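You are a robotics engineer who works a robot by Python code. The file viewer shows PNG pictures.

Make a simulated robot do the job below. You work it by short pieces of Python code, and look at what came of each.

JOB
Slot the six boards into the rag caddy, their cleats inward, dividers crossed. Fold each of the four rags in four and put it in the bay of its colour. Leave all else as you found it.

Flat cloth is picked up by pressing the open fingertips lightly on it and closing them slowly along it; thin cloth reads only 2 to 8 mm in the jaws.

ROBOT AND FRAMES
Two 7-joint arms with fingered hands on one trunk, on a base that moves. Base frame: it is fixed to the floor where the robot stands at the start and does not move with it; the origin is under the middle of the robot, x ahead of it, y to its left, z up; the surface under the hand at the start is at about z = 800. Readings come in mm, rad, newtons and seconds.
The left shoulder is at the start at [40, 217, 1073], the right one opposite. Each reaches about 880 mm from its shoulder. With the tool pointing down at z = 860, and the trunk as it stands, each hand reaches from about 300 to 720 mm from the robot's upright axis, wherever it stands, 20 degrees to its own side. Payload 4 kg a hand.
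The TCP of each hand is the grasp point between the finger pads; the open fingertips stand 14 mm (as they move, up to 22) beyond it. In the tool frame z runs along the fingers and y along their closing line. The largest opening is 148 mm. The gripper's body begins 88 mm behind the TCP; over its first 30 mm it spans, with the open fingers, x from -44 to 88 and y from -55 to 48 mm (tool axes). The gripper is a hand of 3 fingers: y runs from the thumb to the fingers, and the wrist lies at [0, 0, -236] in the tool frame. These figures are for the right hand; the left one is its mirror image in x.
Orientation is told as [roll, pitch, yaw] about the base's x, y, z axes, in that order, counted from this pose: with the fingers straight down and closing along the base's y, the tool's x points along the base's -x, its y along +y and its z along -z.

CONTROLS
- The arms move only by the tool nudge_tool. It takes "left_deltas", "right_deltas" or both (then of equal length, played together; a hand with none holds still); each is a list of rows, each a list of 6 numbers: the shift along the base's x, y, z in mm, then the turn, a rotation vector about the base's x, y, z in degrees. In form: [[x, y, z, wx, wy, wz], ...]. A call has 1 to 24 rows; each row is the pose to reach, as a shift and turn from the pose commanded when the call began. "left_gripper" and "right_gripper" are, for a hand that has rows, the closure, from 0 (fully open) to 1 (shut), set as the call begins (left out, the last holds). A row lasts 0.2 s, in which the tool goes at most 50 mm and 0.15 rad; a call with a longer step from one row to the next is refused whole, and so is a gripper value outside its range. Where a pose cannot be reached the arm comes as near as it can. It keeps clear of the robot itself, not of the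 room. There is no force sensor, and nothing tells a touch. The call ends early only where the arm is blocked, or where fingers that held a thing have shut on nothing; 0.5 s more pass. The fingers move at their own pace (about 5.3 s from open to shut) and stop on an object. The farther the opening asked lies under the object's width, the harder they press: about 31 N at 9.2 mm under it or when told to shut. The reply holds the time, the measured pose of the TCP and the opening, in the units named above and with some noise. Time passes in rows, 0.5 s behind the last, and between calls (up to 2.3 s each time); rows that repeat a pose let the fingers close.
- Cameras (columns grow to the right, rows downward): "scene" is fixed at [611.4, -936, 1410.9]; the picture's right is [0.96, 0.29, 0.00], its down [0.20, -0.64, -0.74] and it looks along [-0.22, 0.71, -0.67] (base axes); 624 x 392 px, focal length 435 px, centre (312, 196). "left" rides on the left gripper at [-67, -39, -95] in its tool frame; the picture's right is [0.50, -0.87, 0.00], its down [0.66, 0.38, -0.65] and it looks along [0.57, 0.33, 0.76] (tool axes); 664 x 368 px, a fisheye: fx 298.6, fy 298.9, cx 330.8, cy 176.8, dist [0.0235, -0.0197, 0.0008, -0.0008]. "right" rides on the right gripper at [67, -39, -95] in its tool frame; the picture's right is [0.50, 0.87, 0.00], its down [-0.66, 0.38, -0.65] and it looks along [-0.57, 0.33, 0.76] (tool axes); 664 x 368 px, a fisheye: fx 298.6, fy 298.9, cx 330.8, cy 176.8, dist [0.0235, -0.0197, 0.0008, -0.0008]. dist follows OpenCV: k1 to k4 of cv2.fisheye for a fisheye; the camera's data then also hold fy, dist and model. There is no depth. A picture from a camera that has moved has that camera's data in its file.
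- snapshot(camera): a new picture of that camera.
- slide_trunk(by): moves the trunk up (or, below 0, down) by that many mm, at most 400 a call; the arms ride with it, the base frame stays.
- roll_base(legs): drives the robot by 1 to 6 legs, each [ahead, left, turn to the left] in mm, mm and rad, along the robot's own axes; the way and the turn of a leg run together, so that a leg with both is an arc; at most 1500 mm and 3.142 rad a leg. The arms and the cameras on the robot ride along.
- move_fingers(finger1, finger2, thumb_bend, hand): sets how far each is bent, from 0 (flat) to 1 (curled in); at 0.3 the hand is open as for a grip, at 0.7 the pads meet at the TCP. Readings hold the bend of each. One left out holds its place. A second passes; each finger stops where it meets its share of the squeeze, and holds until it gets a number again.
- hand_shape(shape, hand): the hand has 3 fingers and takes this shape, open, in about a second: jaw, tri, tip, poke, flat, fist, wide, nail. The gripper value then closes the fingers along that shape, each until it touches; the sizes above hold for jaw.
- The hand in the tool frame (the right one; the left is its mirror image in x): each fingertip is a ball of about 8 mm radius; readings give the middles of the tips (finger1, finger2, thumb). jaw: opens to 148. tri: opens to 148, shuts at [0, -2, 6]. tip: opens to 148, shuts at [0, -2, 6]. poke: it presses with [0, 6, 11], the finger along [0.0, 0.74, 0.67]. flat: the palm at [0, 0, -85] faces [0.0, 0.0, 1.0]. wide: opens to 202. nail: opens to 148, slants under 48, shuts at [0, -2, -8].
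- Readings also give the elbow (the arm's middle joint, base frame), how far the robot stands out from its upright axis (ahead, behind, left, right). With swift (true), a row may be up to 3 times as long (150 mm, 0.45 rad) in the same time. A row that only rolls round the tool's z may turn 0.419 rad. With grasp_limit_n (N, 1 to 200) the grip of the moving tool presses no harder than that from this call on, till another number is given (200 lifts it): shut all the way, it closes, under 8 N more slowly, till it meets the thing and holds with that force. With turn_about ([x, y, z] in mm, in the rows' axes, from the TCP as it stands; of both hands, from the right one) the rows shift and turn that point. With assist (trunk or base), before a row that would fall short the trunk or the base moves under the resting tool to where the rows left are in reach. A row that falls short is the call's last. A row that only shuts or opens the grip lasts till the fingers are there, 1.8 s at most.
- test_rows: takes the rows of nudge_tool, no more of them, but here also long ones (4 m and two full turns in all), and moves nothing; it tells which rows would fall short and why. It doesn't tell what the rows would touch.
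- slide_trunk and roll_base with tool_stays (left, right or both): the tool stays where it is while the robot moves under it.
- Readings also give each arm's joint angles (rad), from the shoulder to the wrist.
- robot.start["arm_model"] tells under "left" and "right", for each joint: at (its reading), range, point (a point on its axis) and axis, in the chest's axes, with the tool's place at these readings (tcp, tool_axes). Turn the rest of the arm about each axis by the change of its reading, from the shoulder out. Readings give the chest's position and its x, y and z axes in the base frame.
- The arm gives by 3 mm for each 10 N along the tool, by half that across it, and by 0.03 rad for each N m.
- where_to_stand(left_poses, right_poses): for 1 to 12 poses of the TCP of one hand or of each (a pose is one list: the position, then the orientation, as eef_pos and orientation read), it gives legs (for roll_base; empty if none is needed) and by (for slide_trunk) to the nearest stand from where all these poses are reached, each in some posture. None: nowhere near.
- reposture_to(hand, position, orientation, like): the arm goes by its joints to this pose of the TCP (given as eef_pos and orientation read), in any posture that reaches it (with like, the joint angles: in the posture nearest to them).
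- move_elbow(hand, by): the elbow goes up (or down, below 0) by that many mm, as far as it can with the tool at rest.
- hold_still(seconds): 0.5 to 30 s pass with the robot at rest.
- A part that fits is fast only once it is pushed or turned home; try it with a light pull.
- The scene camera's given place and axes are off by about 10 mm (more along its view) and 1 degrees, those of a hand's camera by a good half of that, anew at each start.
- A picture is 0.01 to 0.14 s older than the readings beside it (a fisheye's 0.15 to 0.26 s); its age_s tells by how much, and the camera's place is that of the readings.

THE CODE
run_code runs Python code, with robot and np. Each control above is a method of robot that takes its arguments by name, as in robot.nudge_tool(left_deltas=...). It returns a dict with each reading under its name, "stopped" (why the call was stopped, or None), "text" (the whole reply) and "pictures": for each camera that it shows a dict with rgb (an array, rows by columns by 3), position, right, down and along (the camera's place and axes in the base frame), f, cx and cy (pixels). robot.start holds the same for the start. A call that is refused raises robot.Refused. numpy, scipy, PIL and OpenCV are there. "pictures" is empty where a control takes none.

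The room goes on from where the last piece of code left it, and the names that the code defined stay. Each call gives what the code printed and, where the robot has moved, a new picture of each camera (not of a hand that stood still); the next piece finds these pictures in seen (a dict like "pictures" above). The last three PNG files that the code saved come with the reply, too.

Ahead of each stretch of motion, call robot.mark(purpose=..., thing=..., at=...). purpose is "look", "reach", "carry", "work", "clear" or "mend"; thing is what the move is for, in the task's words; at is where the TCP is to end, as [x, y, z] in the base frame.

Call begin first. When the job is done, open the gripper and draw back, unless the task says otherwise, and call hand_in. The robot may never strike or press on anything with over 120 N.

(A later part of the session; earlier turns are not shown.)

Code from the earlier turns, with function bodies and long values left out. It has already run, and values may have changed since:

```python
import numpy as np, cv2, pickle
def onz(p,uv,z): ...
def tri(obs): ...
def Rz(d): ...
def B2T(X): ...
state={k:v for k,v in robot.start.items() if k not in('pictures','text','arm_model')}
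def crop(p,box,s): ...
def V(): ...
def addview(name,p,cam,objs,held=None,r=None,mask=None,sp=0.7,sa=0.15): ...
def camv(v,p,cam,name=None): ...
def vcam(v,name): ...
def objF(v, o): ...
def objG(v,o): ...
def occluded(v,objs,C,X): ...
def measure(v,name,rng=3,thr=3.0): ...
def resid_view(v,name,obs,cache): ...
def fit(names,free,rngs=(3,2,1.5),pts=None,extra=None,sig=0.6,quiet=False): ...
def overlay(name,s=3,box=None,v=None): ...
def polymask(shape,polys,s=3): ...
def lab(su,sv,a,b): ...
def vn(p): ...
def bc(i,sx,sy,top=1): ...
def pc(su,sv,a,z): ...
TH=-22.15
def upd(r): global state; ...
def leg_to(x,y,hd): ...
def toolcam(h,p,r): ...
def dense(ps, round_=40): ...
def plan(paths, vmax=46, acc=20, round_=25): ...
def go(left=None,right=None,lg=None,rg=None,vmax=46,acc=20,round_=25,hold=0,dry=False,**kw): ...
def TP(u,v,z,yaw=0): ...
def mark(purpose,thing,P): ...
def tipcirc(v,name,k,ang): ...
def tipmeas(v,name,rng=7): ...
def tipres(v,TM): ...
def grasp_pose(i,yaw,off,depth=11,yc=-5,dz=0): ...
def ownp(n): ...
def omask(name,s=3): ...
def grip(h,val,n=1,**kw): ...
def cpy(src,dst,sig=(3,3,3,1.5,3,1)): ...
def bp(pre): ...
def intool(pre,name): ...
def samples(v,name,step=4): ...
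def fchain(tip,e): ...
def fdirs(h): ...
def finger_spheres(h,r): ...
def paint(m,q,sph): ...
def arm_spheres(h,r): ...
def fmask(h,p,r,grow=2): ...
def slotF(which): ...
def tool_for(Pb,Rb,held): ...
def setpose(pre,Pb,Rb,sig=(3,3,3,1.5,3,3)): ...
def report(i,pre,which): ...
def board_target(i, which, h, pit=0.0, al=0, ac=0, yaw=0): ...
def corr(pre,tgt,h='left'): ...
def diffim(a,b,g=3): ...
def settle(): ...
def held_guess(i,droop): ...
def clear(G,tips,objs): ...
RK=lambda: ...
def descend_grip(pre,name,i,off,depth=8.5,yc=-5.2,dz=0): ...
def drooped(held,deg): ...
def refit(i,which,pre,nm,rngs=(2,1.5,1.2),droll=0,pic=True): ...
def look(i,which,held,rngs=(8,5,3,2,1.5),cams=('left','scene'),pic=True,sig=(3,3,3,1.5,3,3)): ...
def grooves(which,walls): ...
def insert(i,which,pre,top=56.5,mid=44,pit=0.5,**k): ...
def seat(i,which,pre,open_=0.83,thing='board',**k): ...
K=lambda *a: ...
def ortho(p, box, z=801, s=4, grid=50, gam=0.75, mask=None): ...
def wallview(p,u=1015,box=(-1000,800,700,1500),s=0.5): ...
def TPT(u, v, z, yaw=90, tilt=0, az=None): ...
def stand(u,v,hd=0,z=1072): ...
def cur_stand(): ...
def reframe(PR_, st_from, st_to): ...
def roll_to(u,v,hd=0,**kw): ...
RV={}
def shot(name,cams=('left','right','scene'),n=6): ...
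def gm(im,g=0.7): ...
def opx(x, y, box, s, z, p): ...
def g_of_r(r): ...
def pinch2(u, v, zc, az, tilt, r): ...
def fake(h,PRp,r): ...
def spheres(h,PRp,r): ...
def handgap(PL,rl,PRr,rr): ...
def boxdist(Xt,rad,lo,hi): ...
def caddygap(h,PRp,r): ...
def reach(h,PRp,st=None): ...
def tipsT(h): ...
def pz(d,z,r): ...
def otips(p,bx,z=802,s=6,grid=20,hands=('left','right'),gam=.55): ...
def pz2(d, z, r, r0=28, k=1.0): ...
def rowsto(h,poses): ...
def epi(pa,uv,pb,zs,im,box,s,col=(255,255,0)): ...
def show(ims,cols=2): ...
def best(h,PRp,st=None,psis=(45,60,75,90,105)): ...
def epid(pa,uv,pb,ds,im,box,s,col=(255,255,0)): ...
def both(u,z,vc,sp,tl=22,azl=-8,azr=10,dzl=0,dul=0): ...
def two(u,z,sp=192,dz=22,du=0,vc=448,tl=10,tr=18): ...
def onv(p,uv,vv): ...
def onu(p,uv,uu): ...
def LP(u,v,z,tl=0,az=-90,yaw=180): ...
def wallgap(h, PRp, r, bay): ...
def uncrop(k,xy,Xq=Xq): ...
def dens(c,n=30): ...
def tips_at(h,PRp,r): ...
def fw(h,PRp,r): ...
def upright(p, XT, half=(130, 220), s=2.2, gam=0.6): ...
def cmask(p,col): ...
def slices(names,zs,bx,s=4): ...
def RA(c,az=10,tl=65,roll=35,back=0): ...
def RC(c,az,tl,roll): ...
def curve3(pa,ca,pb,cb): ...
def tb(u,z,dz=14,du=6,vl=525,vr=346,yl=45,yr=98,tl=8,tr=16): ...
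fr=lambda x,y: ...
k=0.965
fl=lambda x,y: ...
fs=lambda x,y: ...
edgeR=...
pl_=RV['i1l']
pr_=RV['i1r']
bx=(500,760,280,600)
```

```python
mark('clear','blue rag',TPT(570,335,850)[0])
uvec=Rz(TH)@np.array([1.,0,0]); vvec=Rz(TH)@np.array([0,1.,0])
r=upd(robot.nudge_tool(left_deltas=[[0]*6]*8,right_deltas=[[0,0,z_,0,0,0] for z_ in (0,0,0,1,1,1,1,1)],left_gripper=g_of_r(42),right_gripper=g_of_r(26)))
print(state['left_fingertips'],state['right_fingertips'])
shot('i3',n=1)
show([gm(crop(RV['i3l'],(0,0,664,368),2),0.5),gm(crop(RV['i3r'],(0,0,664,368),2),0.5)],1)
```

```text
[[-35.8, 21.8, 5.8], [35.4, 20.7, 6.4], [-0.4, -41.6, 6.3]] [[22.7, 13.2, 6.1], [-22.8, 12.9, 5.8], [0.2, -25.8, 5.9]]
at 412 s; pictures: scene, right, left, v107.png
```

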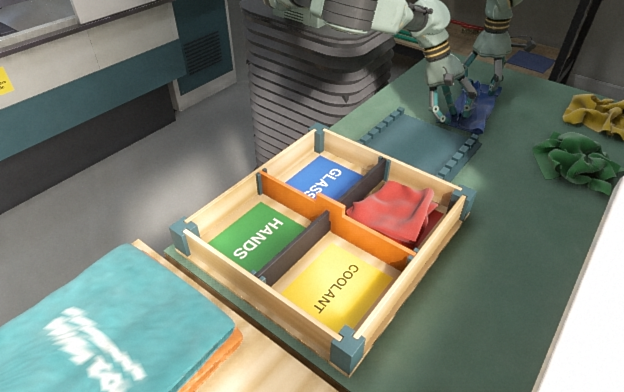

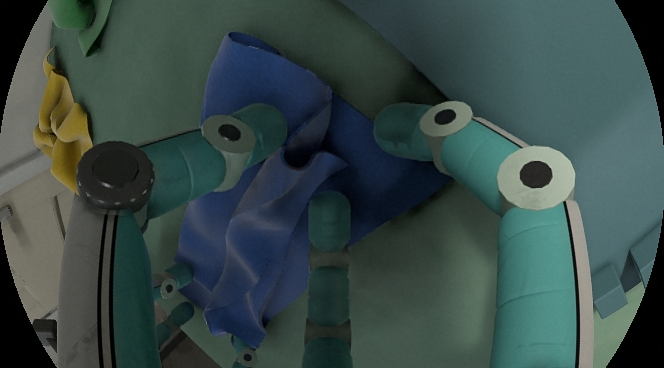

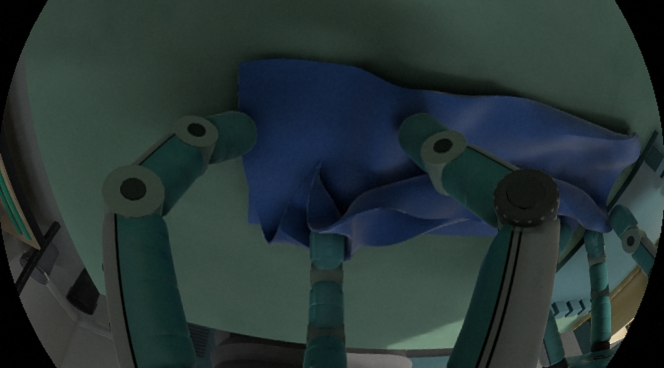

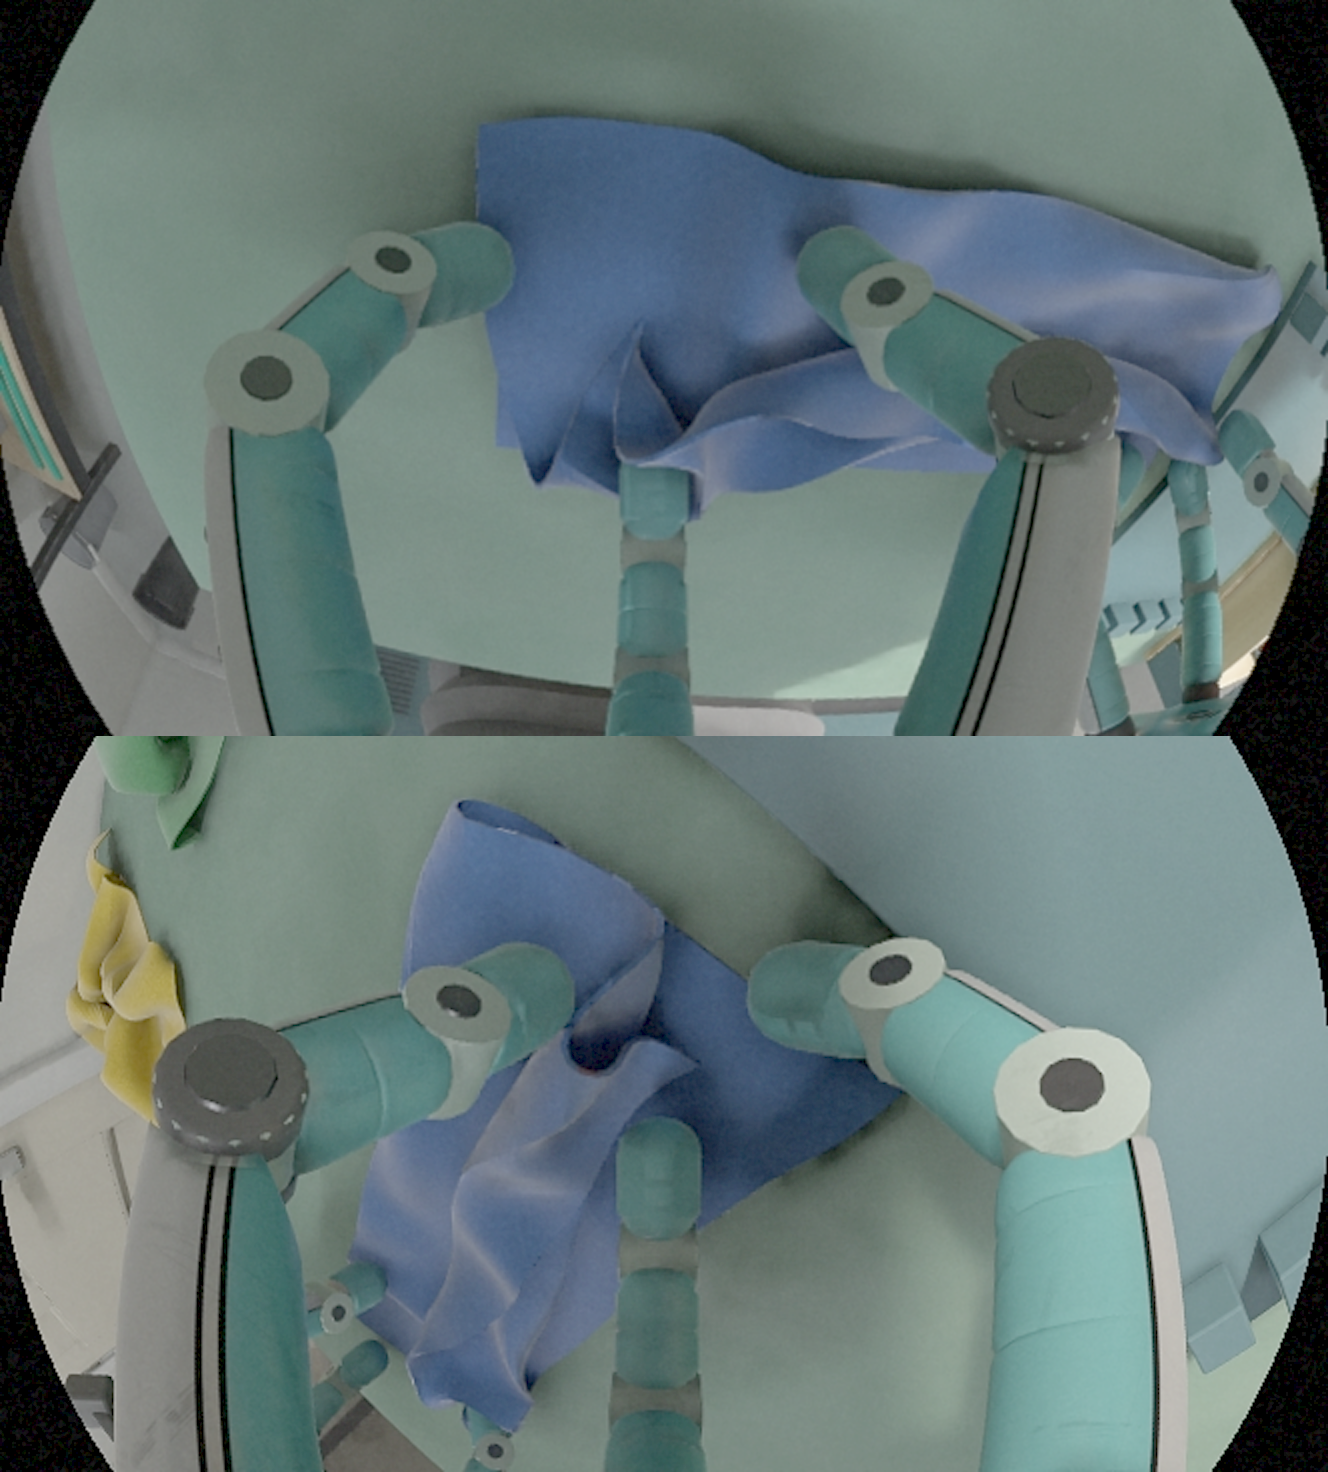

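```python
shot('i4',n=6); print(tipsT('left'),tipsT('right'))
show([gm(crop(RV['i4l'],(210,40,664,290),4),0.5)],1)
show([gm(crop(RV['i4r'],(150,20,470,368),4),0.5)],1)
bx=(520,720,280,600); show([otips(RV['i4'+c],bx,z=806,s=4,grid=20,gam=.55) for c in 'lr'],1)
```

```text
[[622.9 564.5 822.5]
 [573.7 513.2 817.5]
 [642.9 494.7 823.8]] [[607.2 302.  817.3]
 [603.5 347.4 817.6]
 [639.3 327.4 836. ]]
at 412 s; pictures: v108.png, v109.png, v110.png
```

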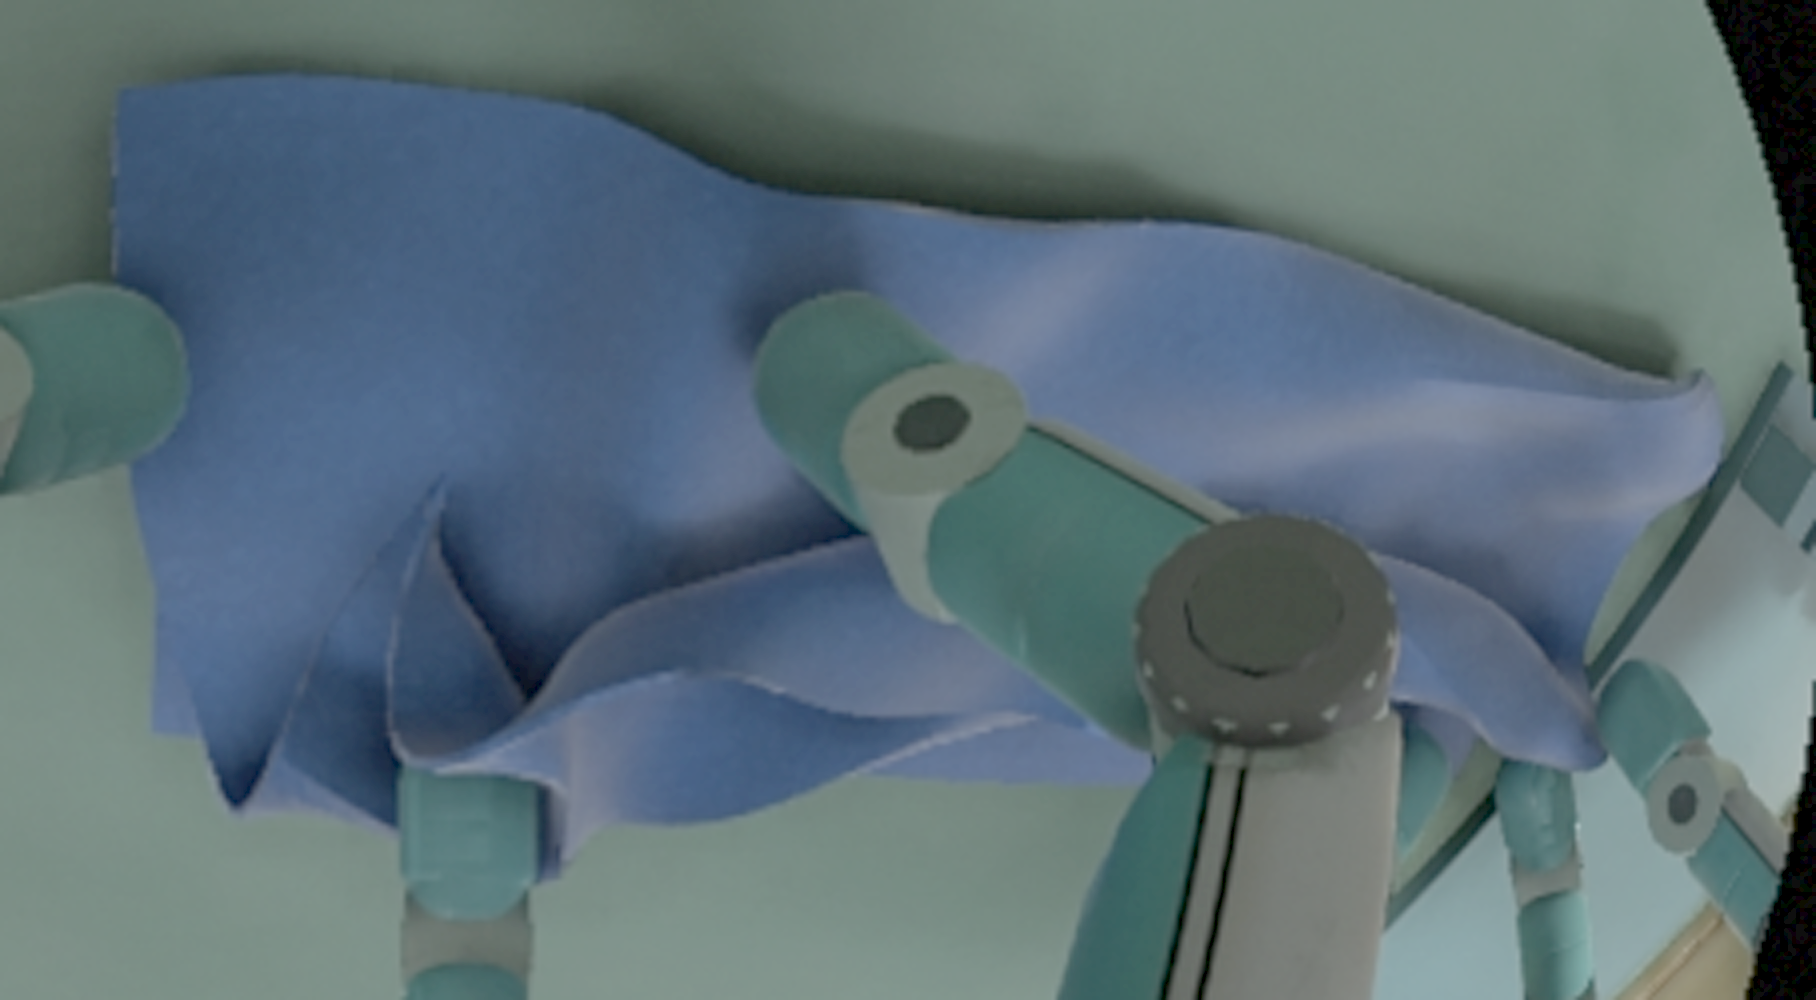

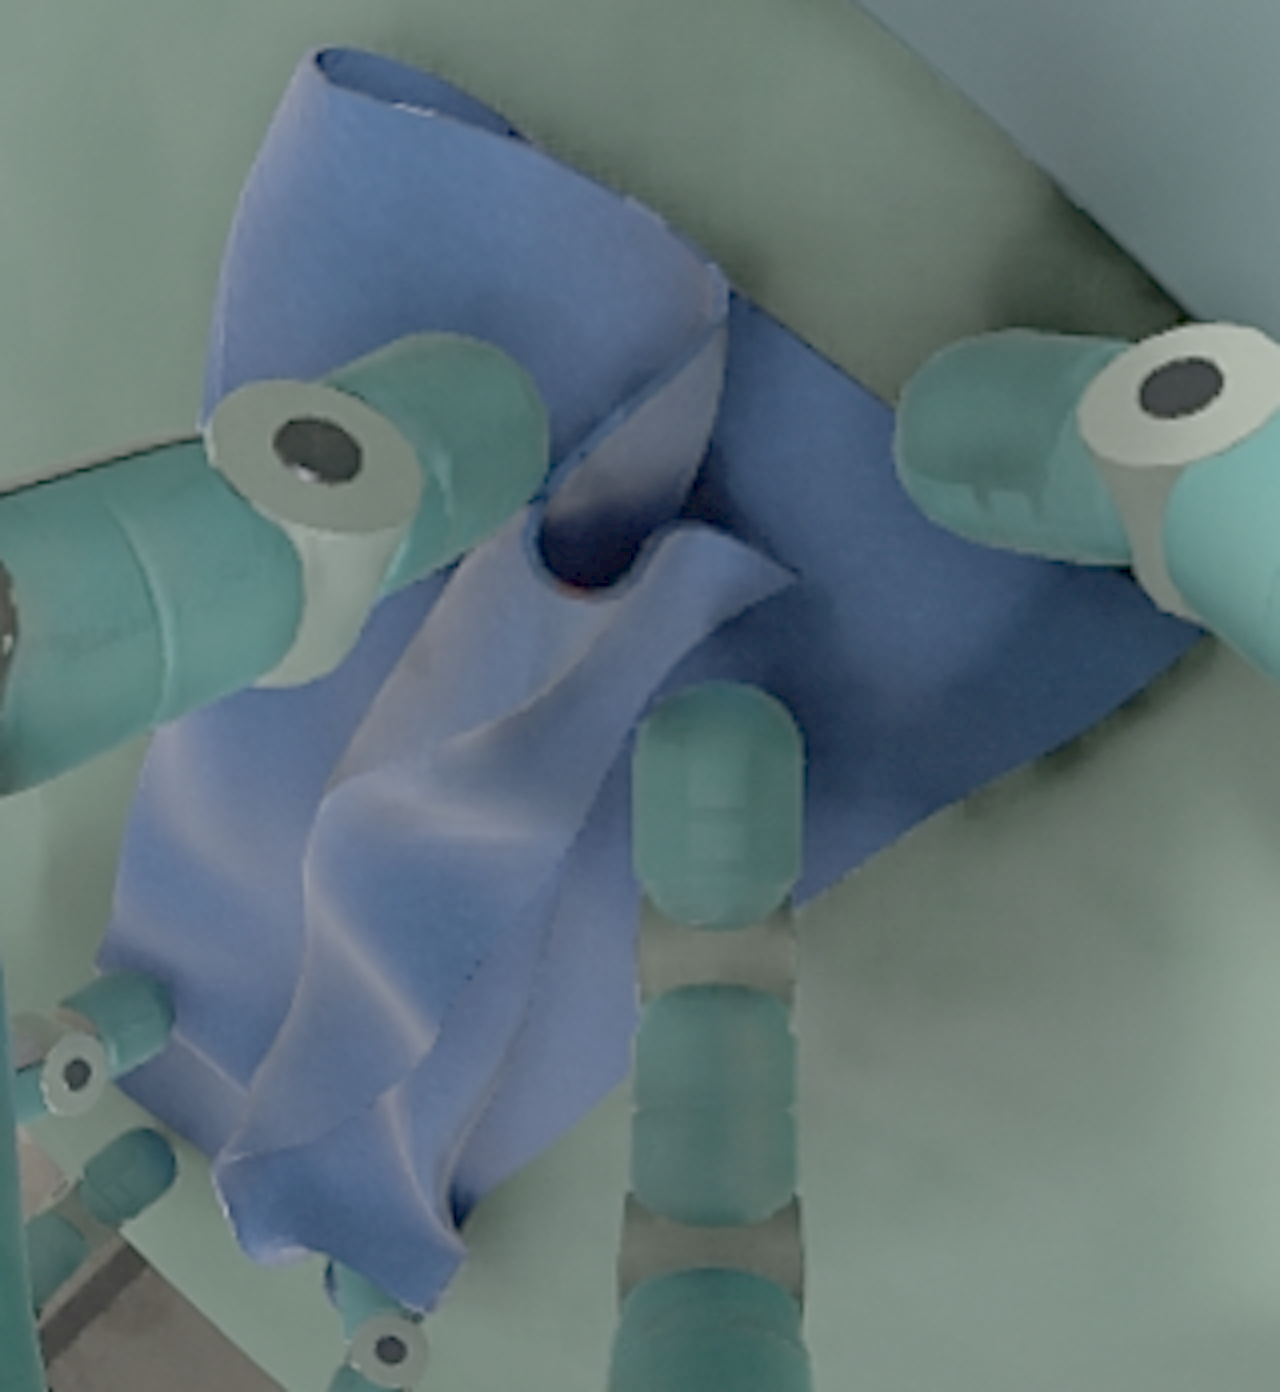

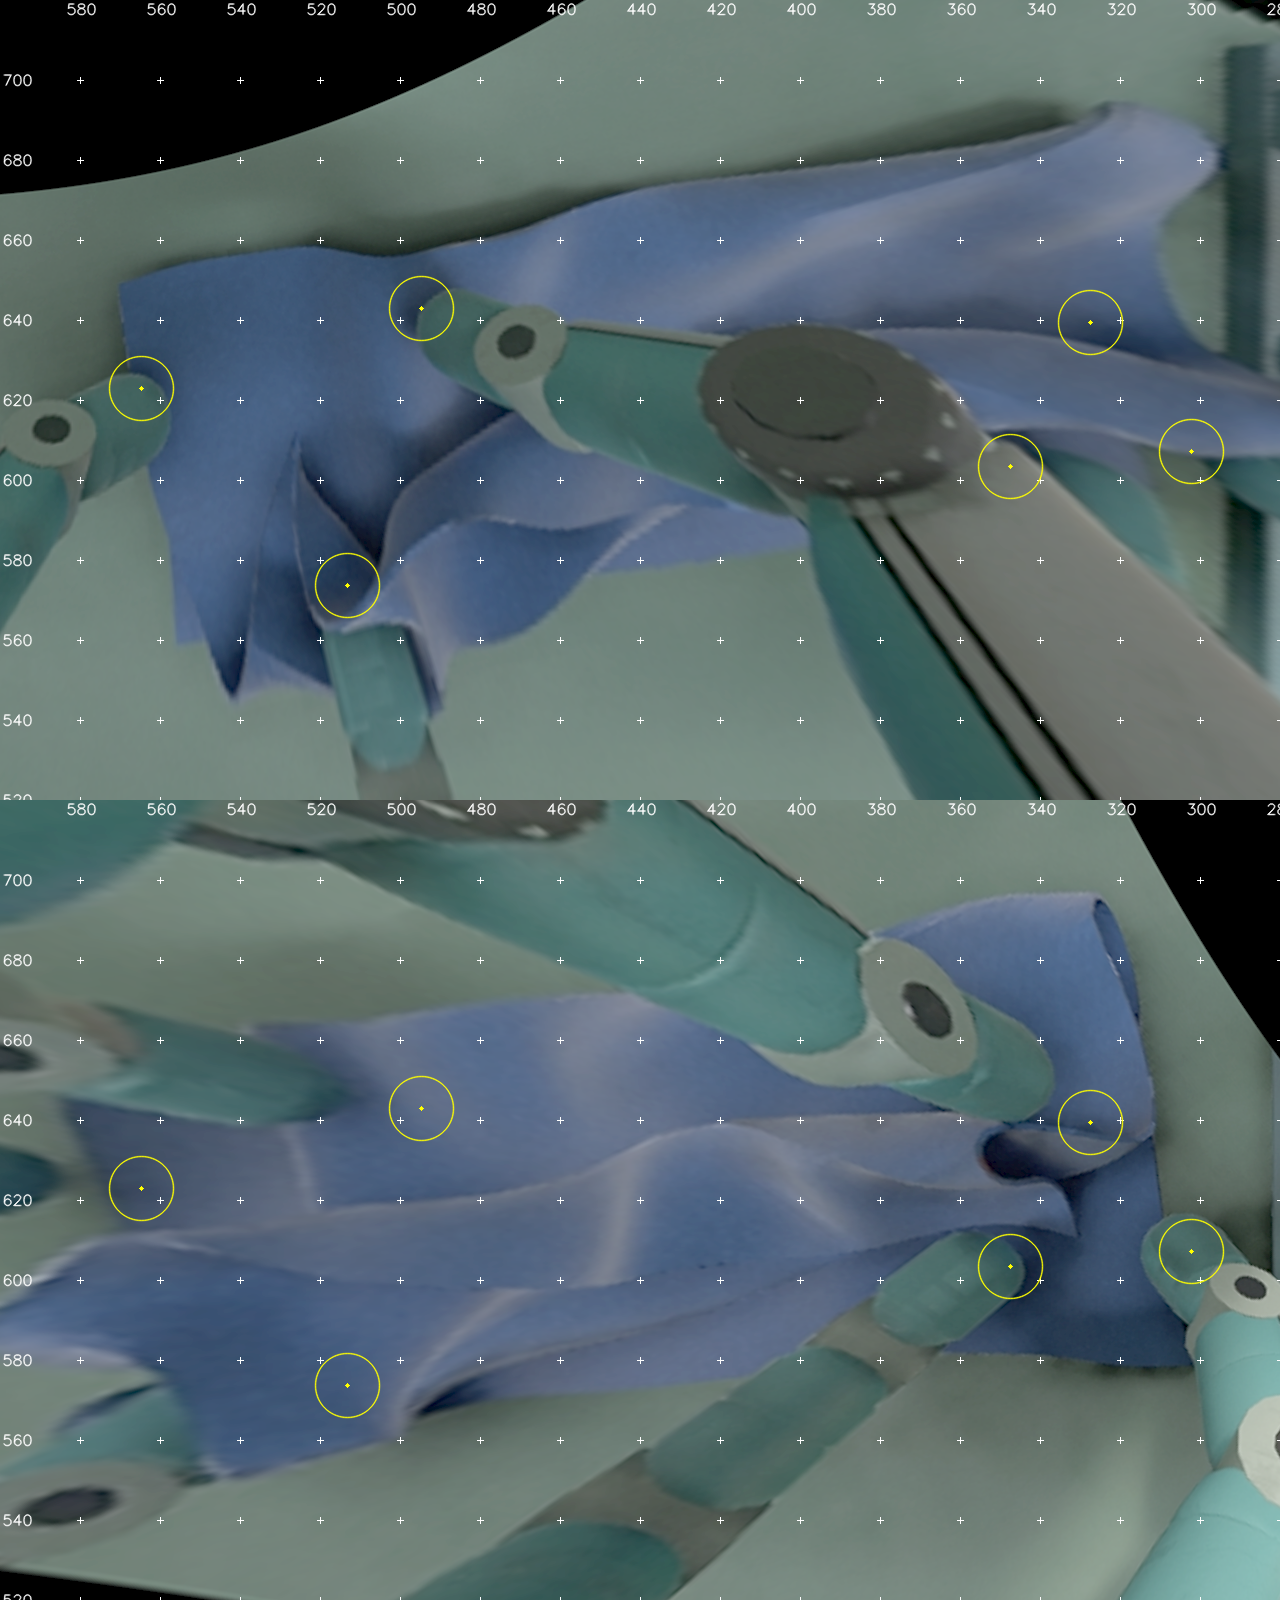

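```python
Lw=[TPT(613,497,825,45,-2,0),TPT(606,492,823.5,45,-3,0),TPT(525,496,823.5,45,-3,0),TPT(505,500,860,45,0,0)]
Rw=[TPT(618,330,826,95,8,5),TPT(612,334,823.5,95,-4,5),TPT(545,334,823.5,95,-4,5),TPT(525,334,860,95,0,5)]
for a,b in zip(Lw,Rw): print(tips_at('left',a,42).round().tolist(),tips_at('right',b,26).round().tolist(),round(handgap(a,42,b,26)))
t=go(left=Lw,right=Rw,dry=True)
if 'every row' in t:
    mark('work','blue rag',Rw[-2][0])
    go(left=Lw,right=Rw,vmax=20,acc=8,round_=6)
    settle(); shot('i5',n=6)
    show([gm(crop(RV['i5l'],(0,0,664,368),2),0.5),gm(crop(RV['i5r'],(0,0,664,368),2),0.5)],1)
    bx=(500,720,280,600); show([otips(RV['i5'+c],bx,z=806,s=2.9,grid=20,gam=.55) for c in 'lrs'],2)
```

```text
[[624.0, 538.0, 819.0], [572.0, 486.0, 820.0], [642.0, 467.0, 818.0]] [[608.0, 307.0, 818.0], [604.0, 351.0, 818.0], [644.0, 332.0, 824.0]] 64
[[617.0, 533.0, 817.0], [565.0, 481.0, 820.0], [635.0, 462.0, 816.0]] [[601.0, 310.0, 818.0], [597.0, 355.0, 818.0], [637.0, 336.0, 816.0]] 47
[[536.0, 537.0, 817.0], [484.0, 485.0, 820.0], [554.0, 466.0, 816.0]] [[534.0, 310.0, 818.0], [530.0, 355.0, 818.0], [570.0, 336.0, 816.0]] 52
[[516.0, 541.0, 854.0], [464.0, 489.0, 854.0], [535.0, 470.0, 854.0]] [[514.0, 310.0, 854.0], [510.0, 355.0, 854.0], [551.0, 336.0, 854.0]] 57
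9 rows; every row is in reach
left fingertips at the last pose, as now bent (base frame): [[681.0, 306.0, 854.0], [615.0, 278.0, 854.0], [672.0, 234.0, 854.0]]
right fingertips at the last pose, as now bent (base frame): [[593.0, 93.0, 854.0], [606.0, 137.0, 854.0], [637.0, 103.0, 854.0]]
left rows 18 T [504.5 500.2 859.8] err [-0.3  0.4 -0.2] [0.17, 0.19, -0.05] gap 67.9 q [1.75, 0.4, -1.7, 1.99, -1.98, 1.74, 0.24]
right rows 18 T [524.6 333.4 860.6] err [-0.6 -0.4  0.6] [0.03, 0.11, -0.14] gap 37.4 q [1.88, 0.52, -1.89, 2.0, -1.85, 1.57, 0.87]
at 417 s; pictures: scene, right, left, v111.png, v112.png
```

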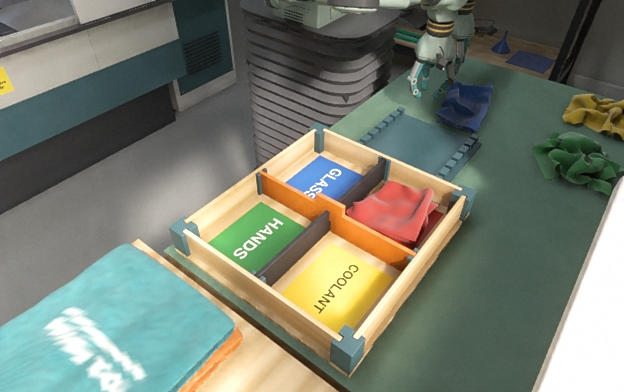

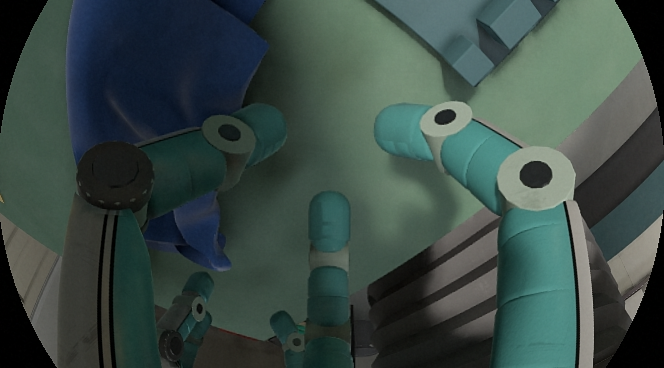

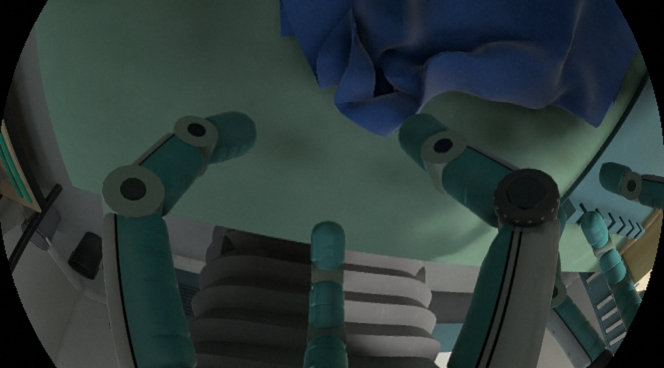

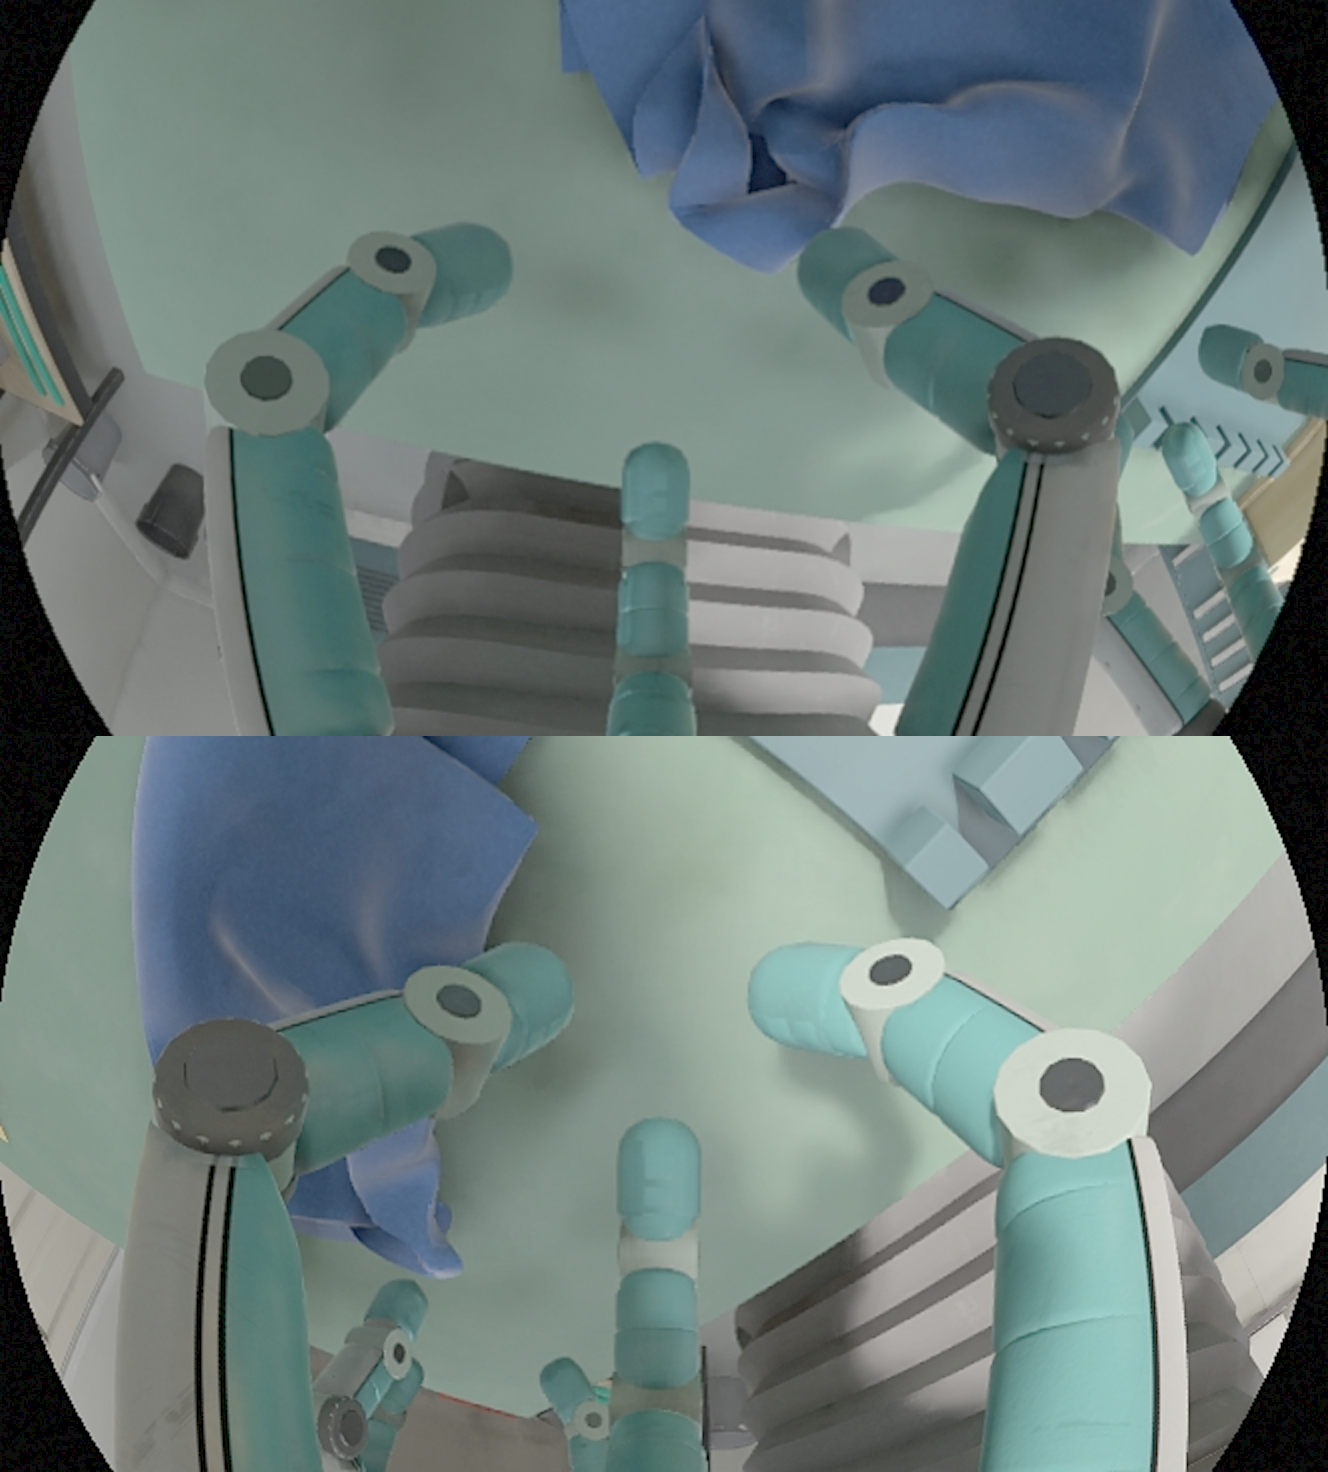

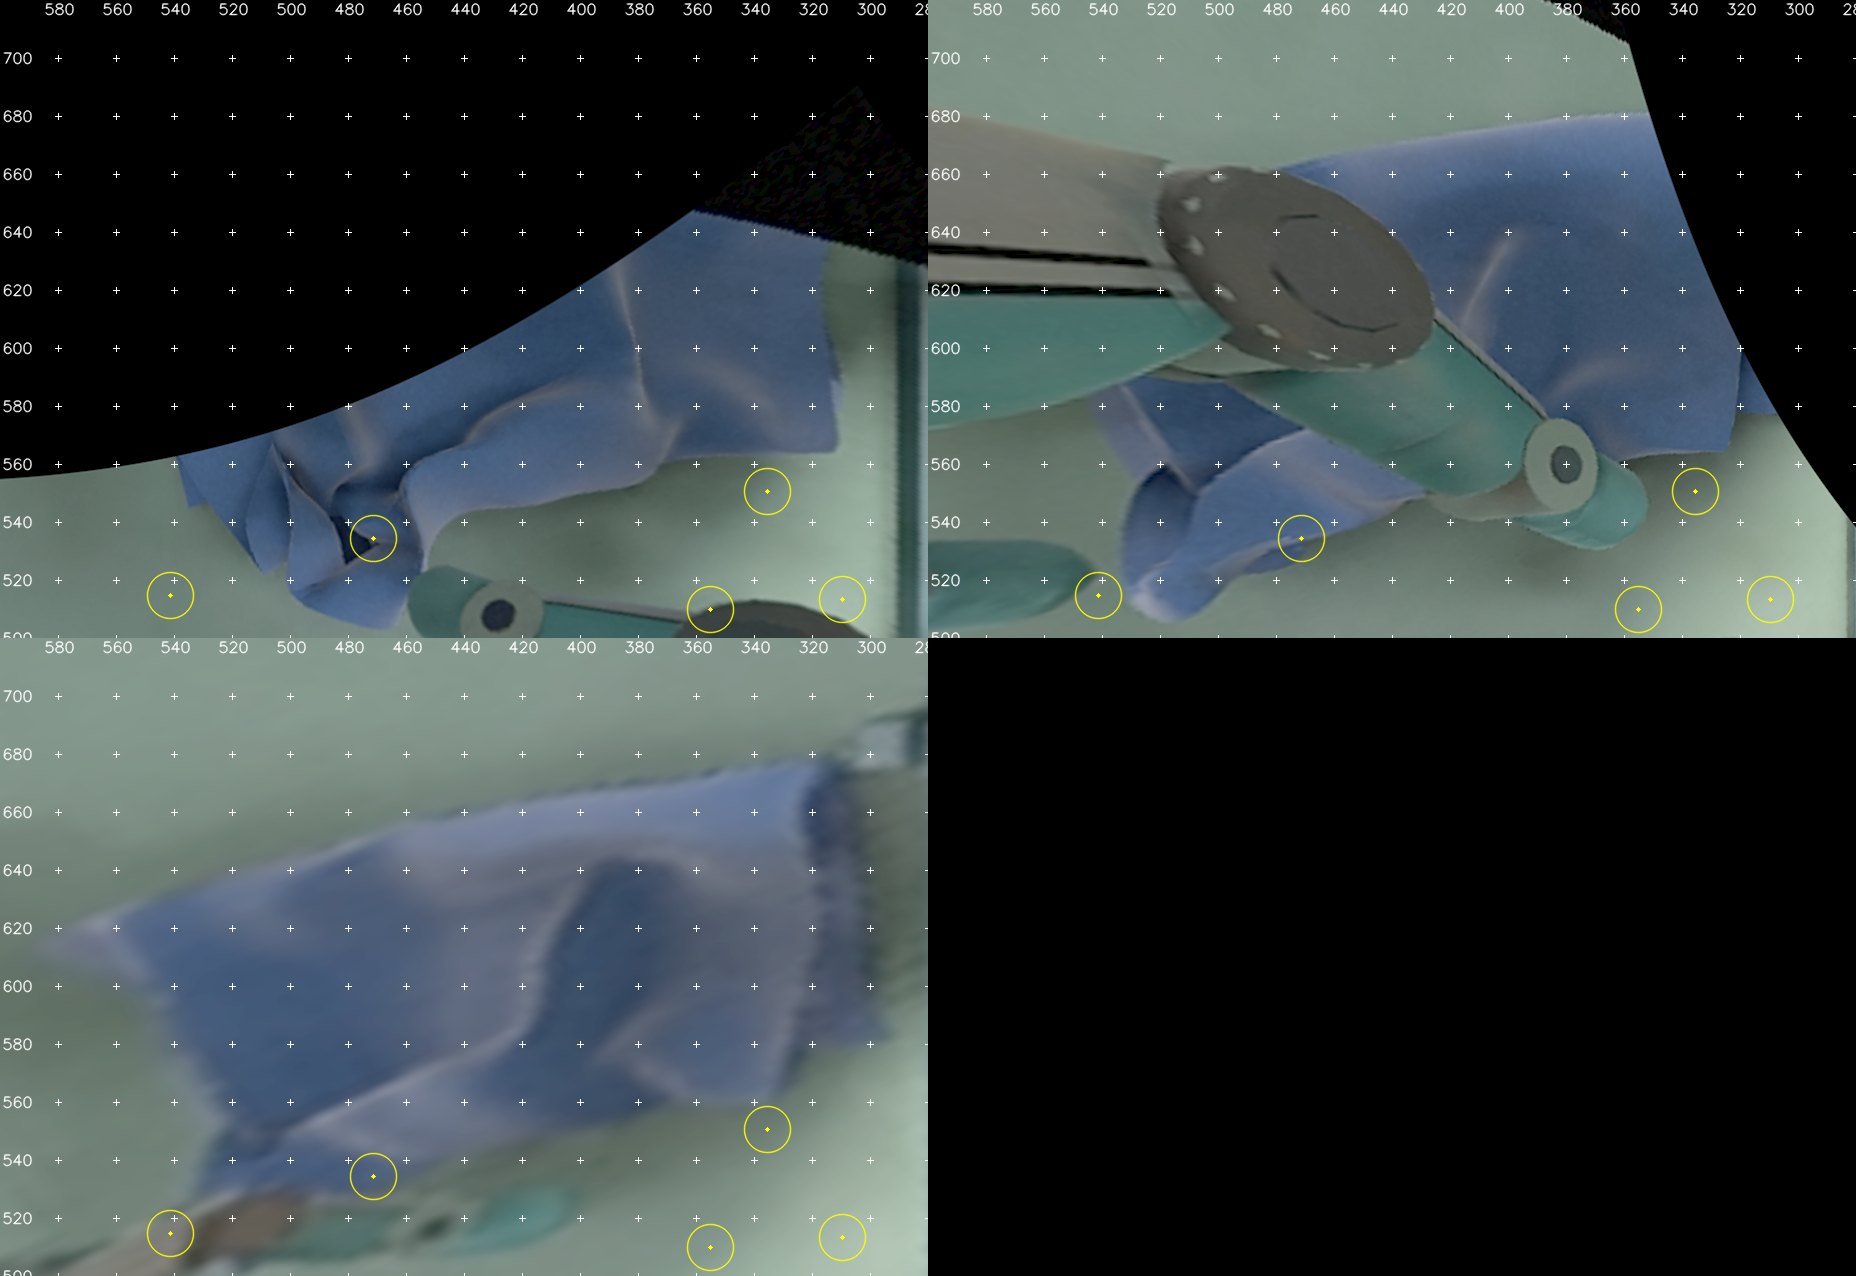

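```python
shot('i5',n=14)
show([gm(crop(RV['i5l'],(270,0,480,150),8),0.45)],1)
show([gm(crop(RV['i5r'],(130,190,250,290),8),0.45),gm(crop(RV['i5s'],(425,70,505,140),11),0.55)],2)
print(B2T(RV['i5l']['position']),B2T(RV['i5r']['position']))
```

```text
scaled 0.99
[587.  520.1 950.6] [562.7 276.6 941.4]
at 417 s; pictures: v113.png, v114.png
```

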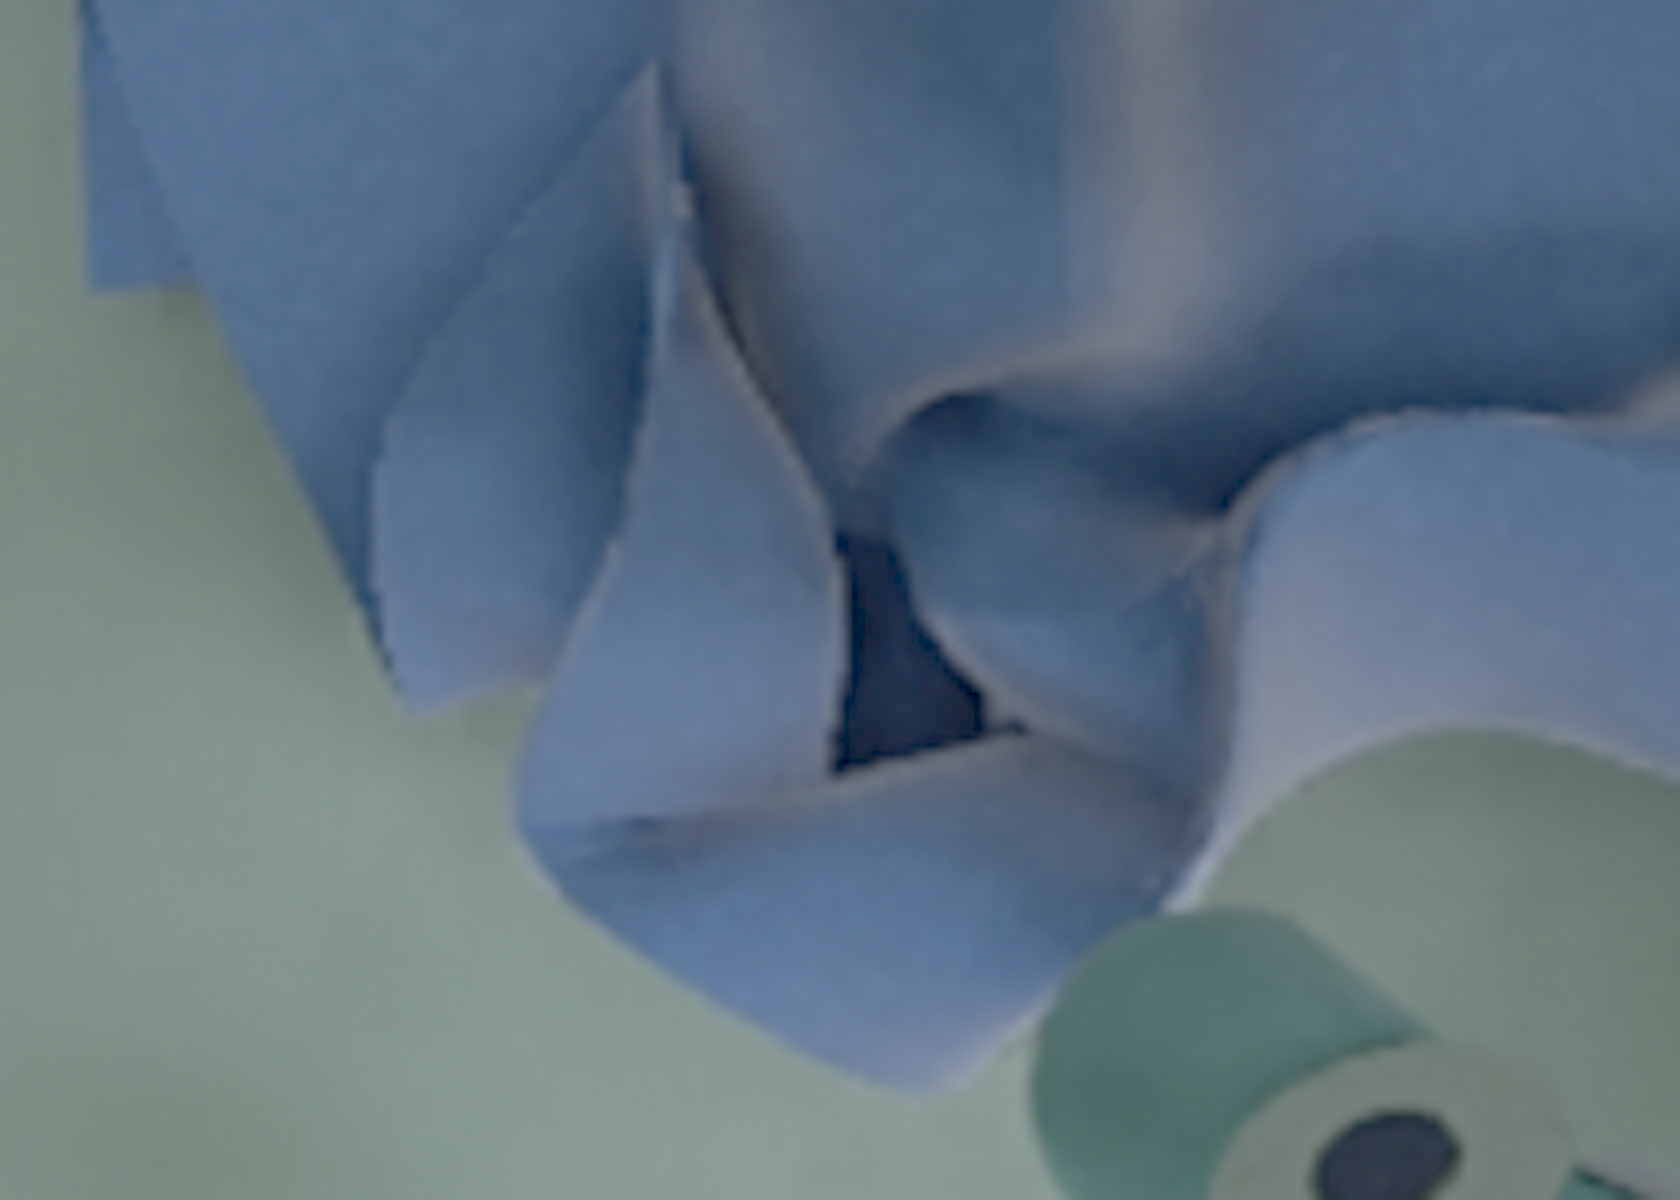

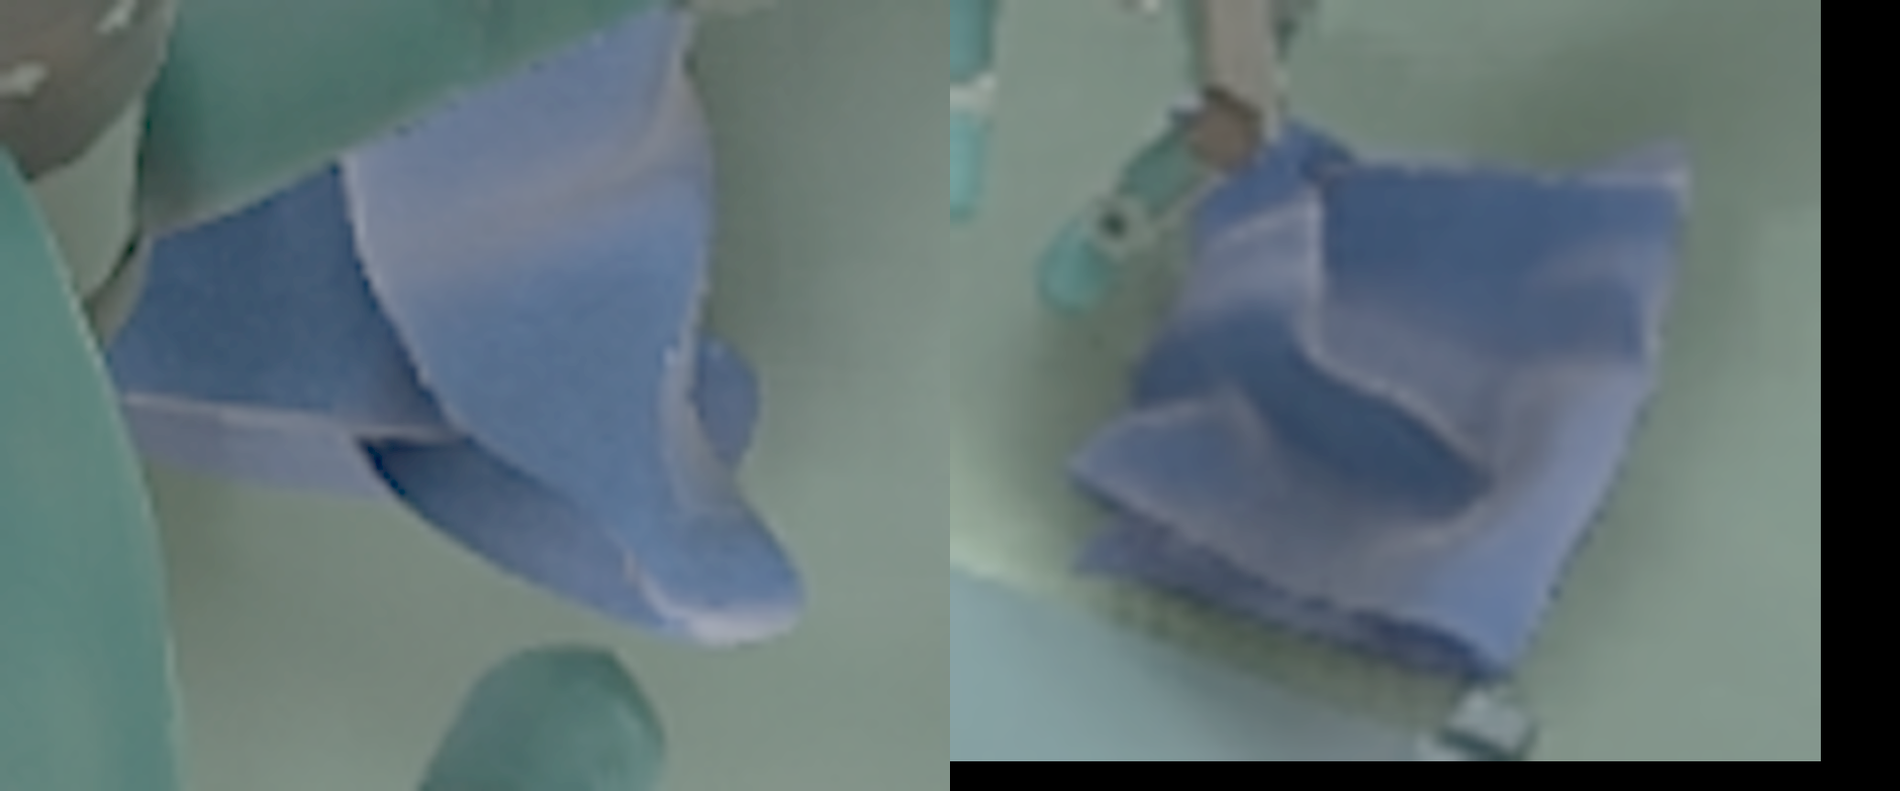

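```python
fl=lambda x,y:(270+x/8,y/8); fr=lambda x,y:(130+x/.99/8,190+y/.99/8)
X,e=tri([(RV['i5l'],fl(655,62)),(RV['i5r'],fr(355,438))]); print('tip',B2T(X),e)
curve3(RV['i5l'],[fl(*x) for x in [(660,200),(655,350),(615,550),(560,670),(520,800),(640,960),(800,1050),(920,1092),(1100,970),(1230,850),(1450,730)]],RV['i5r'],[fr(*x) for x in [(355,438),(400,495),(500,560),(620,620),(690,640),(770,635),(805,600),(790,540),(740,475),(700,420),(700,300),(712,180),(690,50)]])
print('bottom corner',B2T(onz(RV['i5l'],np.array([fl(90,292),fl(410,712)]),803)))
```

```text
tip [563.9 506.7 811.9] [8.8, 4.9]
[352.  25.] [560.3 504.1 813.9] 1.4
[352.  44.] [553.3 502.4 819. ] 0.1
[347.  69.] [542.1 501.4 821.7] 0.2
[340.  84.] [534.  502.3 821.9] 0.0
[335. 100.] [525.4 502.3 822.2] 0.0
[350. 120.] [512.8 490.5 815. ] 0.0
[370. 131.] [517.3 482.4 829.1] 0.0
[385. 136.] [515.5 473.6 827.3] 0.0
[408. 121.] [532.6 471.2 838.8] 0.2
[424. 106.] [533.8 458.  818.9] 0.0
[451.  91.] [553.4 460.5 842. ] 0.2
bottom corner [[544.  535.  803. ]
 [520.6 508.5 803. ]]
at 417 s; pictures: none, as the robot has not moved
```

```python
mark('mend','blue rag',LP(544,488,823)[0])
Lw=[TPT(520,505,880,110,4,180),TPT(541,490,858,180,10,180)]; Rw=[TPT(545,320,890,95,6,5),TPT(570,300,915,95,12,5)]
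print(handgap(Lw[-1],40,Rw[-1],26))
t=go(left=Lw,right=Rw,dry=True)
if 'every row' in t:
    go(left=Lw,right=Rw,lg=g_of_r(26),vmax=46,acc=20,round_=20)
    upd(robot.move_fingers(finger1=0.68,finger2=0.68,thumb_bend=0.53,hand='left'))
    shot('i6',n=8); print(tipsT('left'))
    show([gm(crop(RV['i6l'],(0,0,664,368),2),0.5),gm(crop(RV['i6r'],(0,0,664,368),2),0.5)],1)
    bx=(490,700,400,600); show([otips(RV['i6'+c],bx,z=812,s=4.5,grid=20,gam=.5) for c in 'lr'],2)
```

```text
92.63302973435836
19 rows; every row is in reach
left fingertips at the last pose, as now bent (base frame): [[644.0, 244.0, 858.0], [710.0, 217.0, 846.0], [701.0, 289.0, 852.0]]
right fingertips at the last pose, as now bent (base frame): [[624.0, 45.0, 906.0], [637.0, 89.0, 906.0], [667.0, 55.0, 914.0]]
left rows 19 T [541.2 489.6 857.9] err [ 0.1 -0.5 -0.1] [0.48, 0.14, -0.13] gap 35.5 q [1.57, 0.33, -1.5, 1.66, -2.1, 2.08, 2.2]
right rows 19 T [570.1 300.4 915. ] err [0.3 0.3 0. ] [0.19, -0.15, -0.26] gap 37.4 q [2.0, 0.62, -1.88, 2.02, -1.95, 1.56, 0.83]
[[530.4 483.1 854.7]
 [550.5 483.6 850.9]
 [540.3 529.5 853.4]]
at 422 s; pictures: scene, right, left, v115.png, v116.png
```

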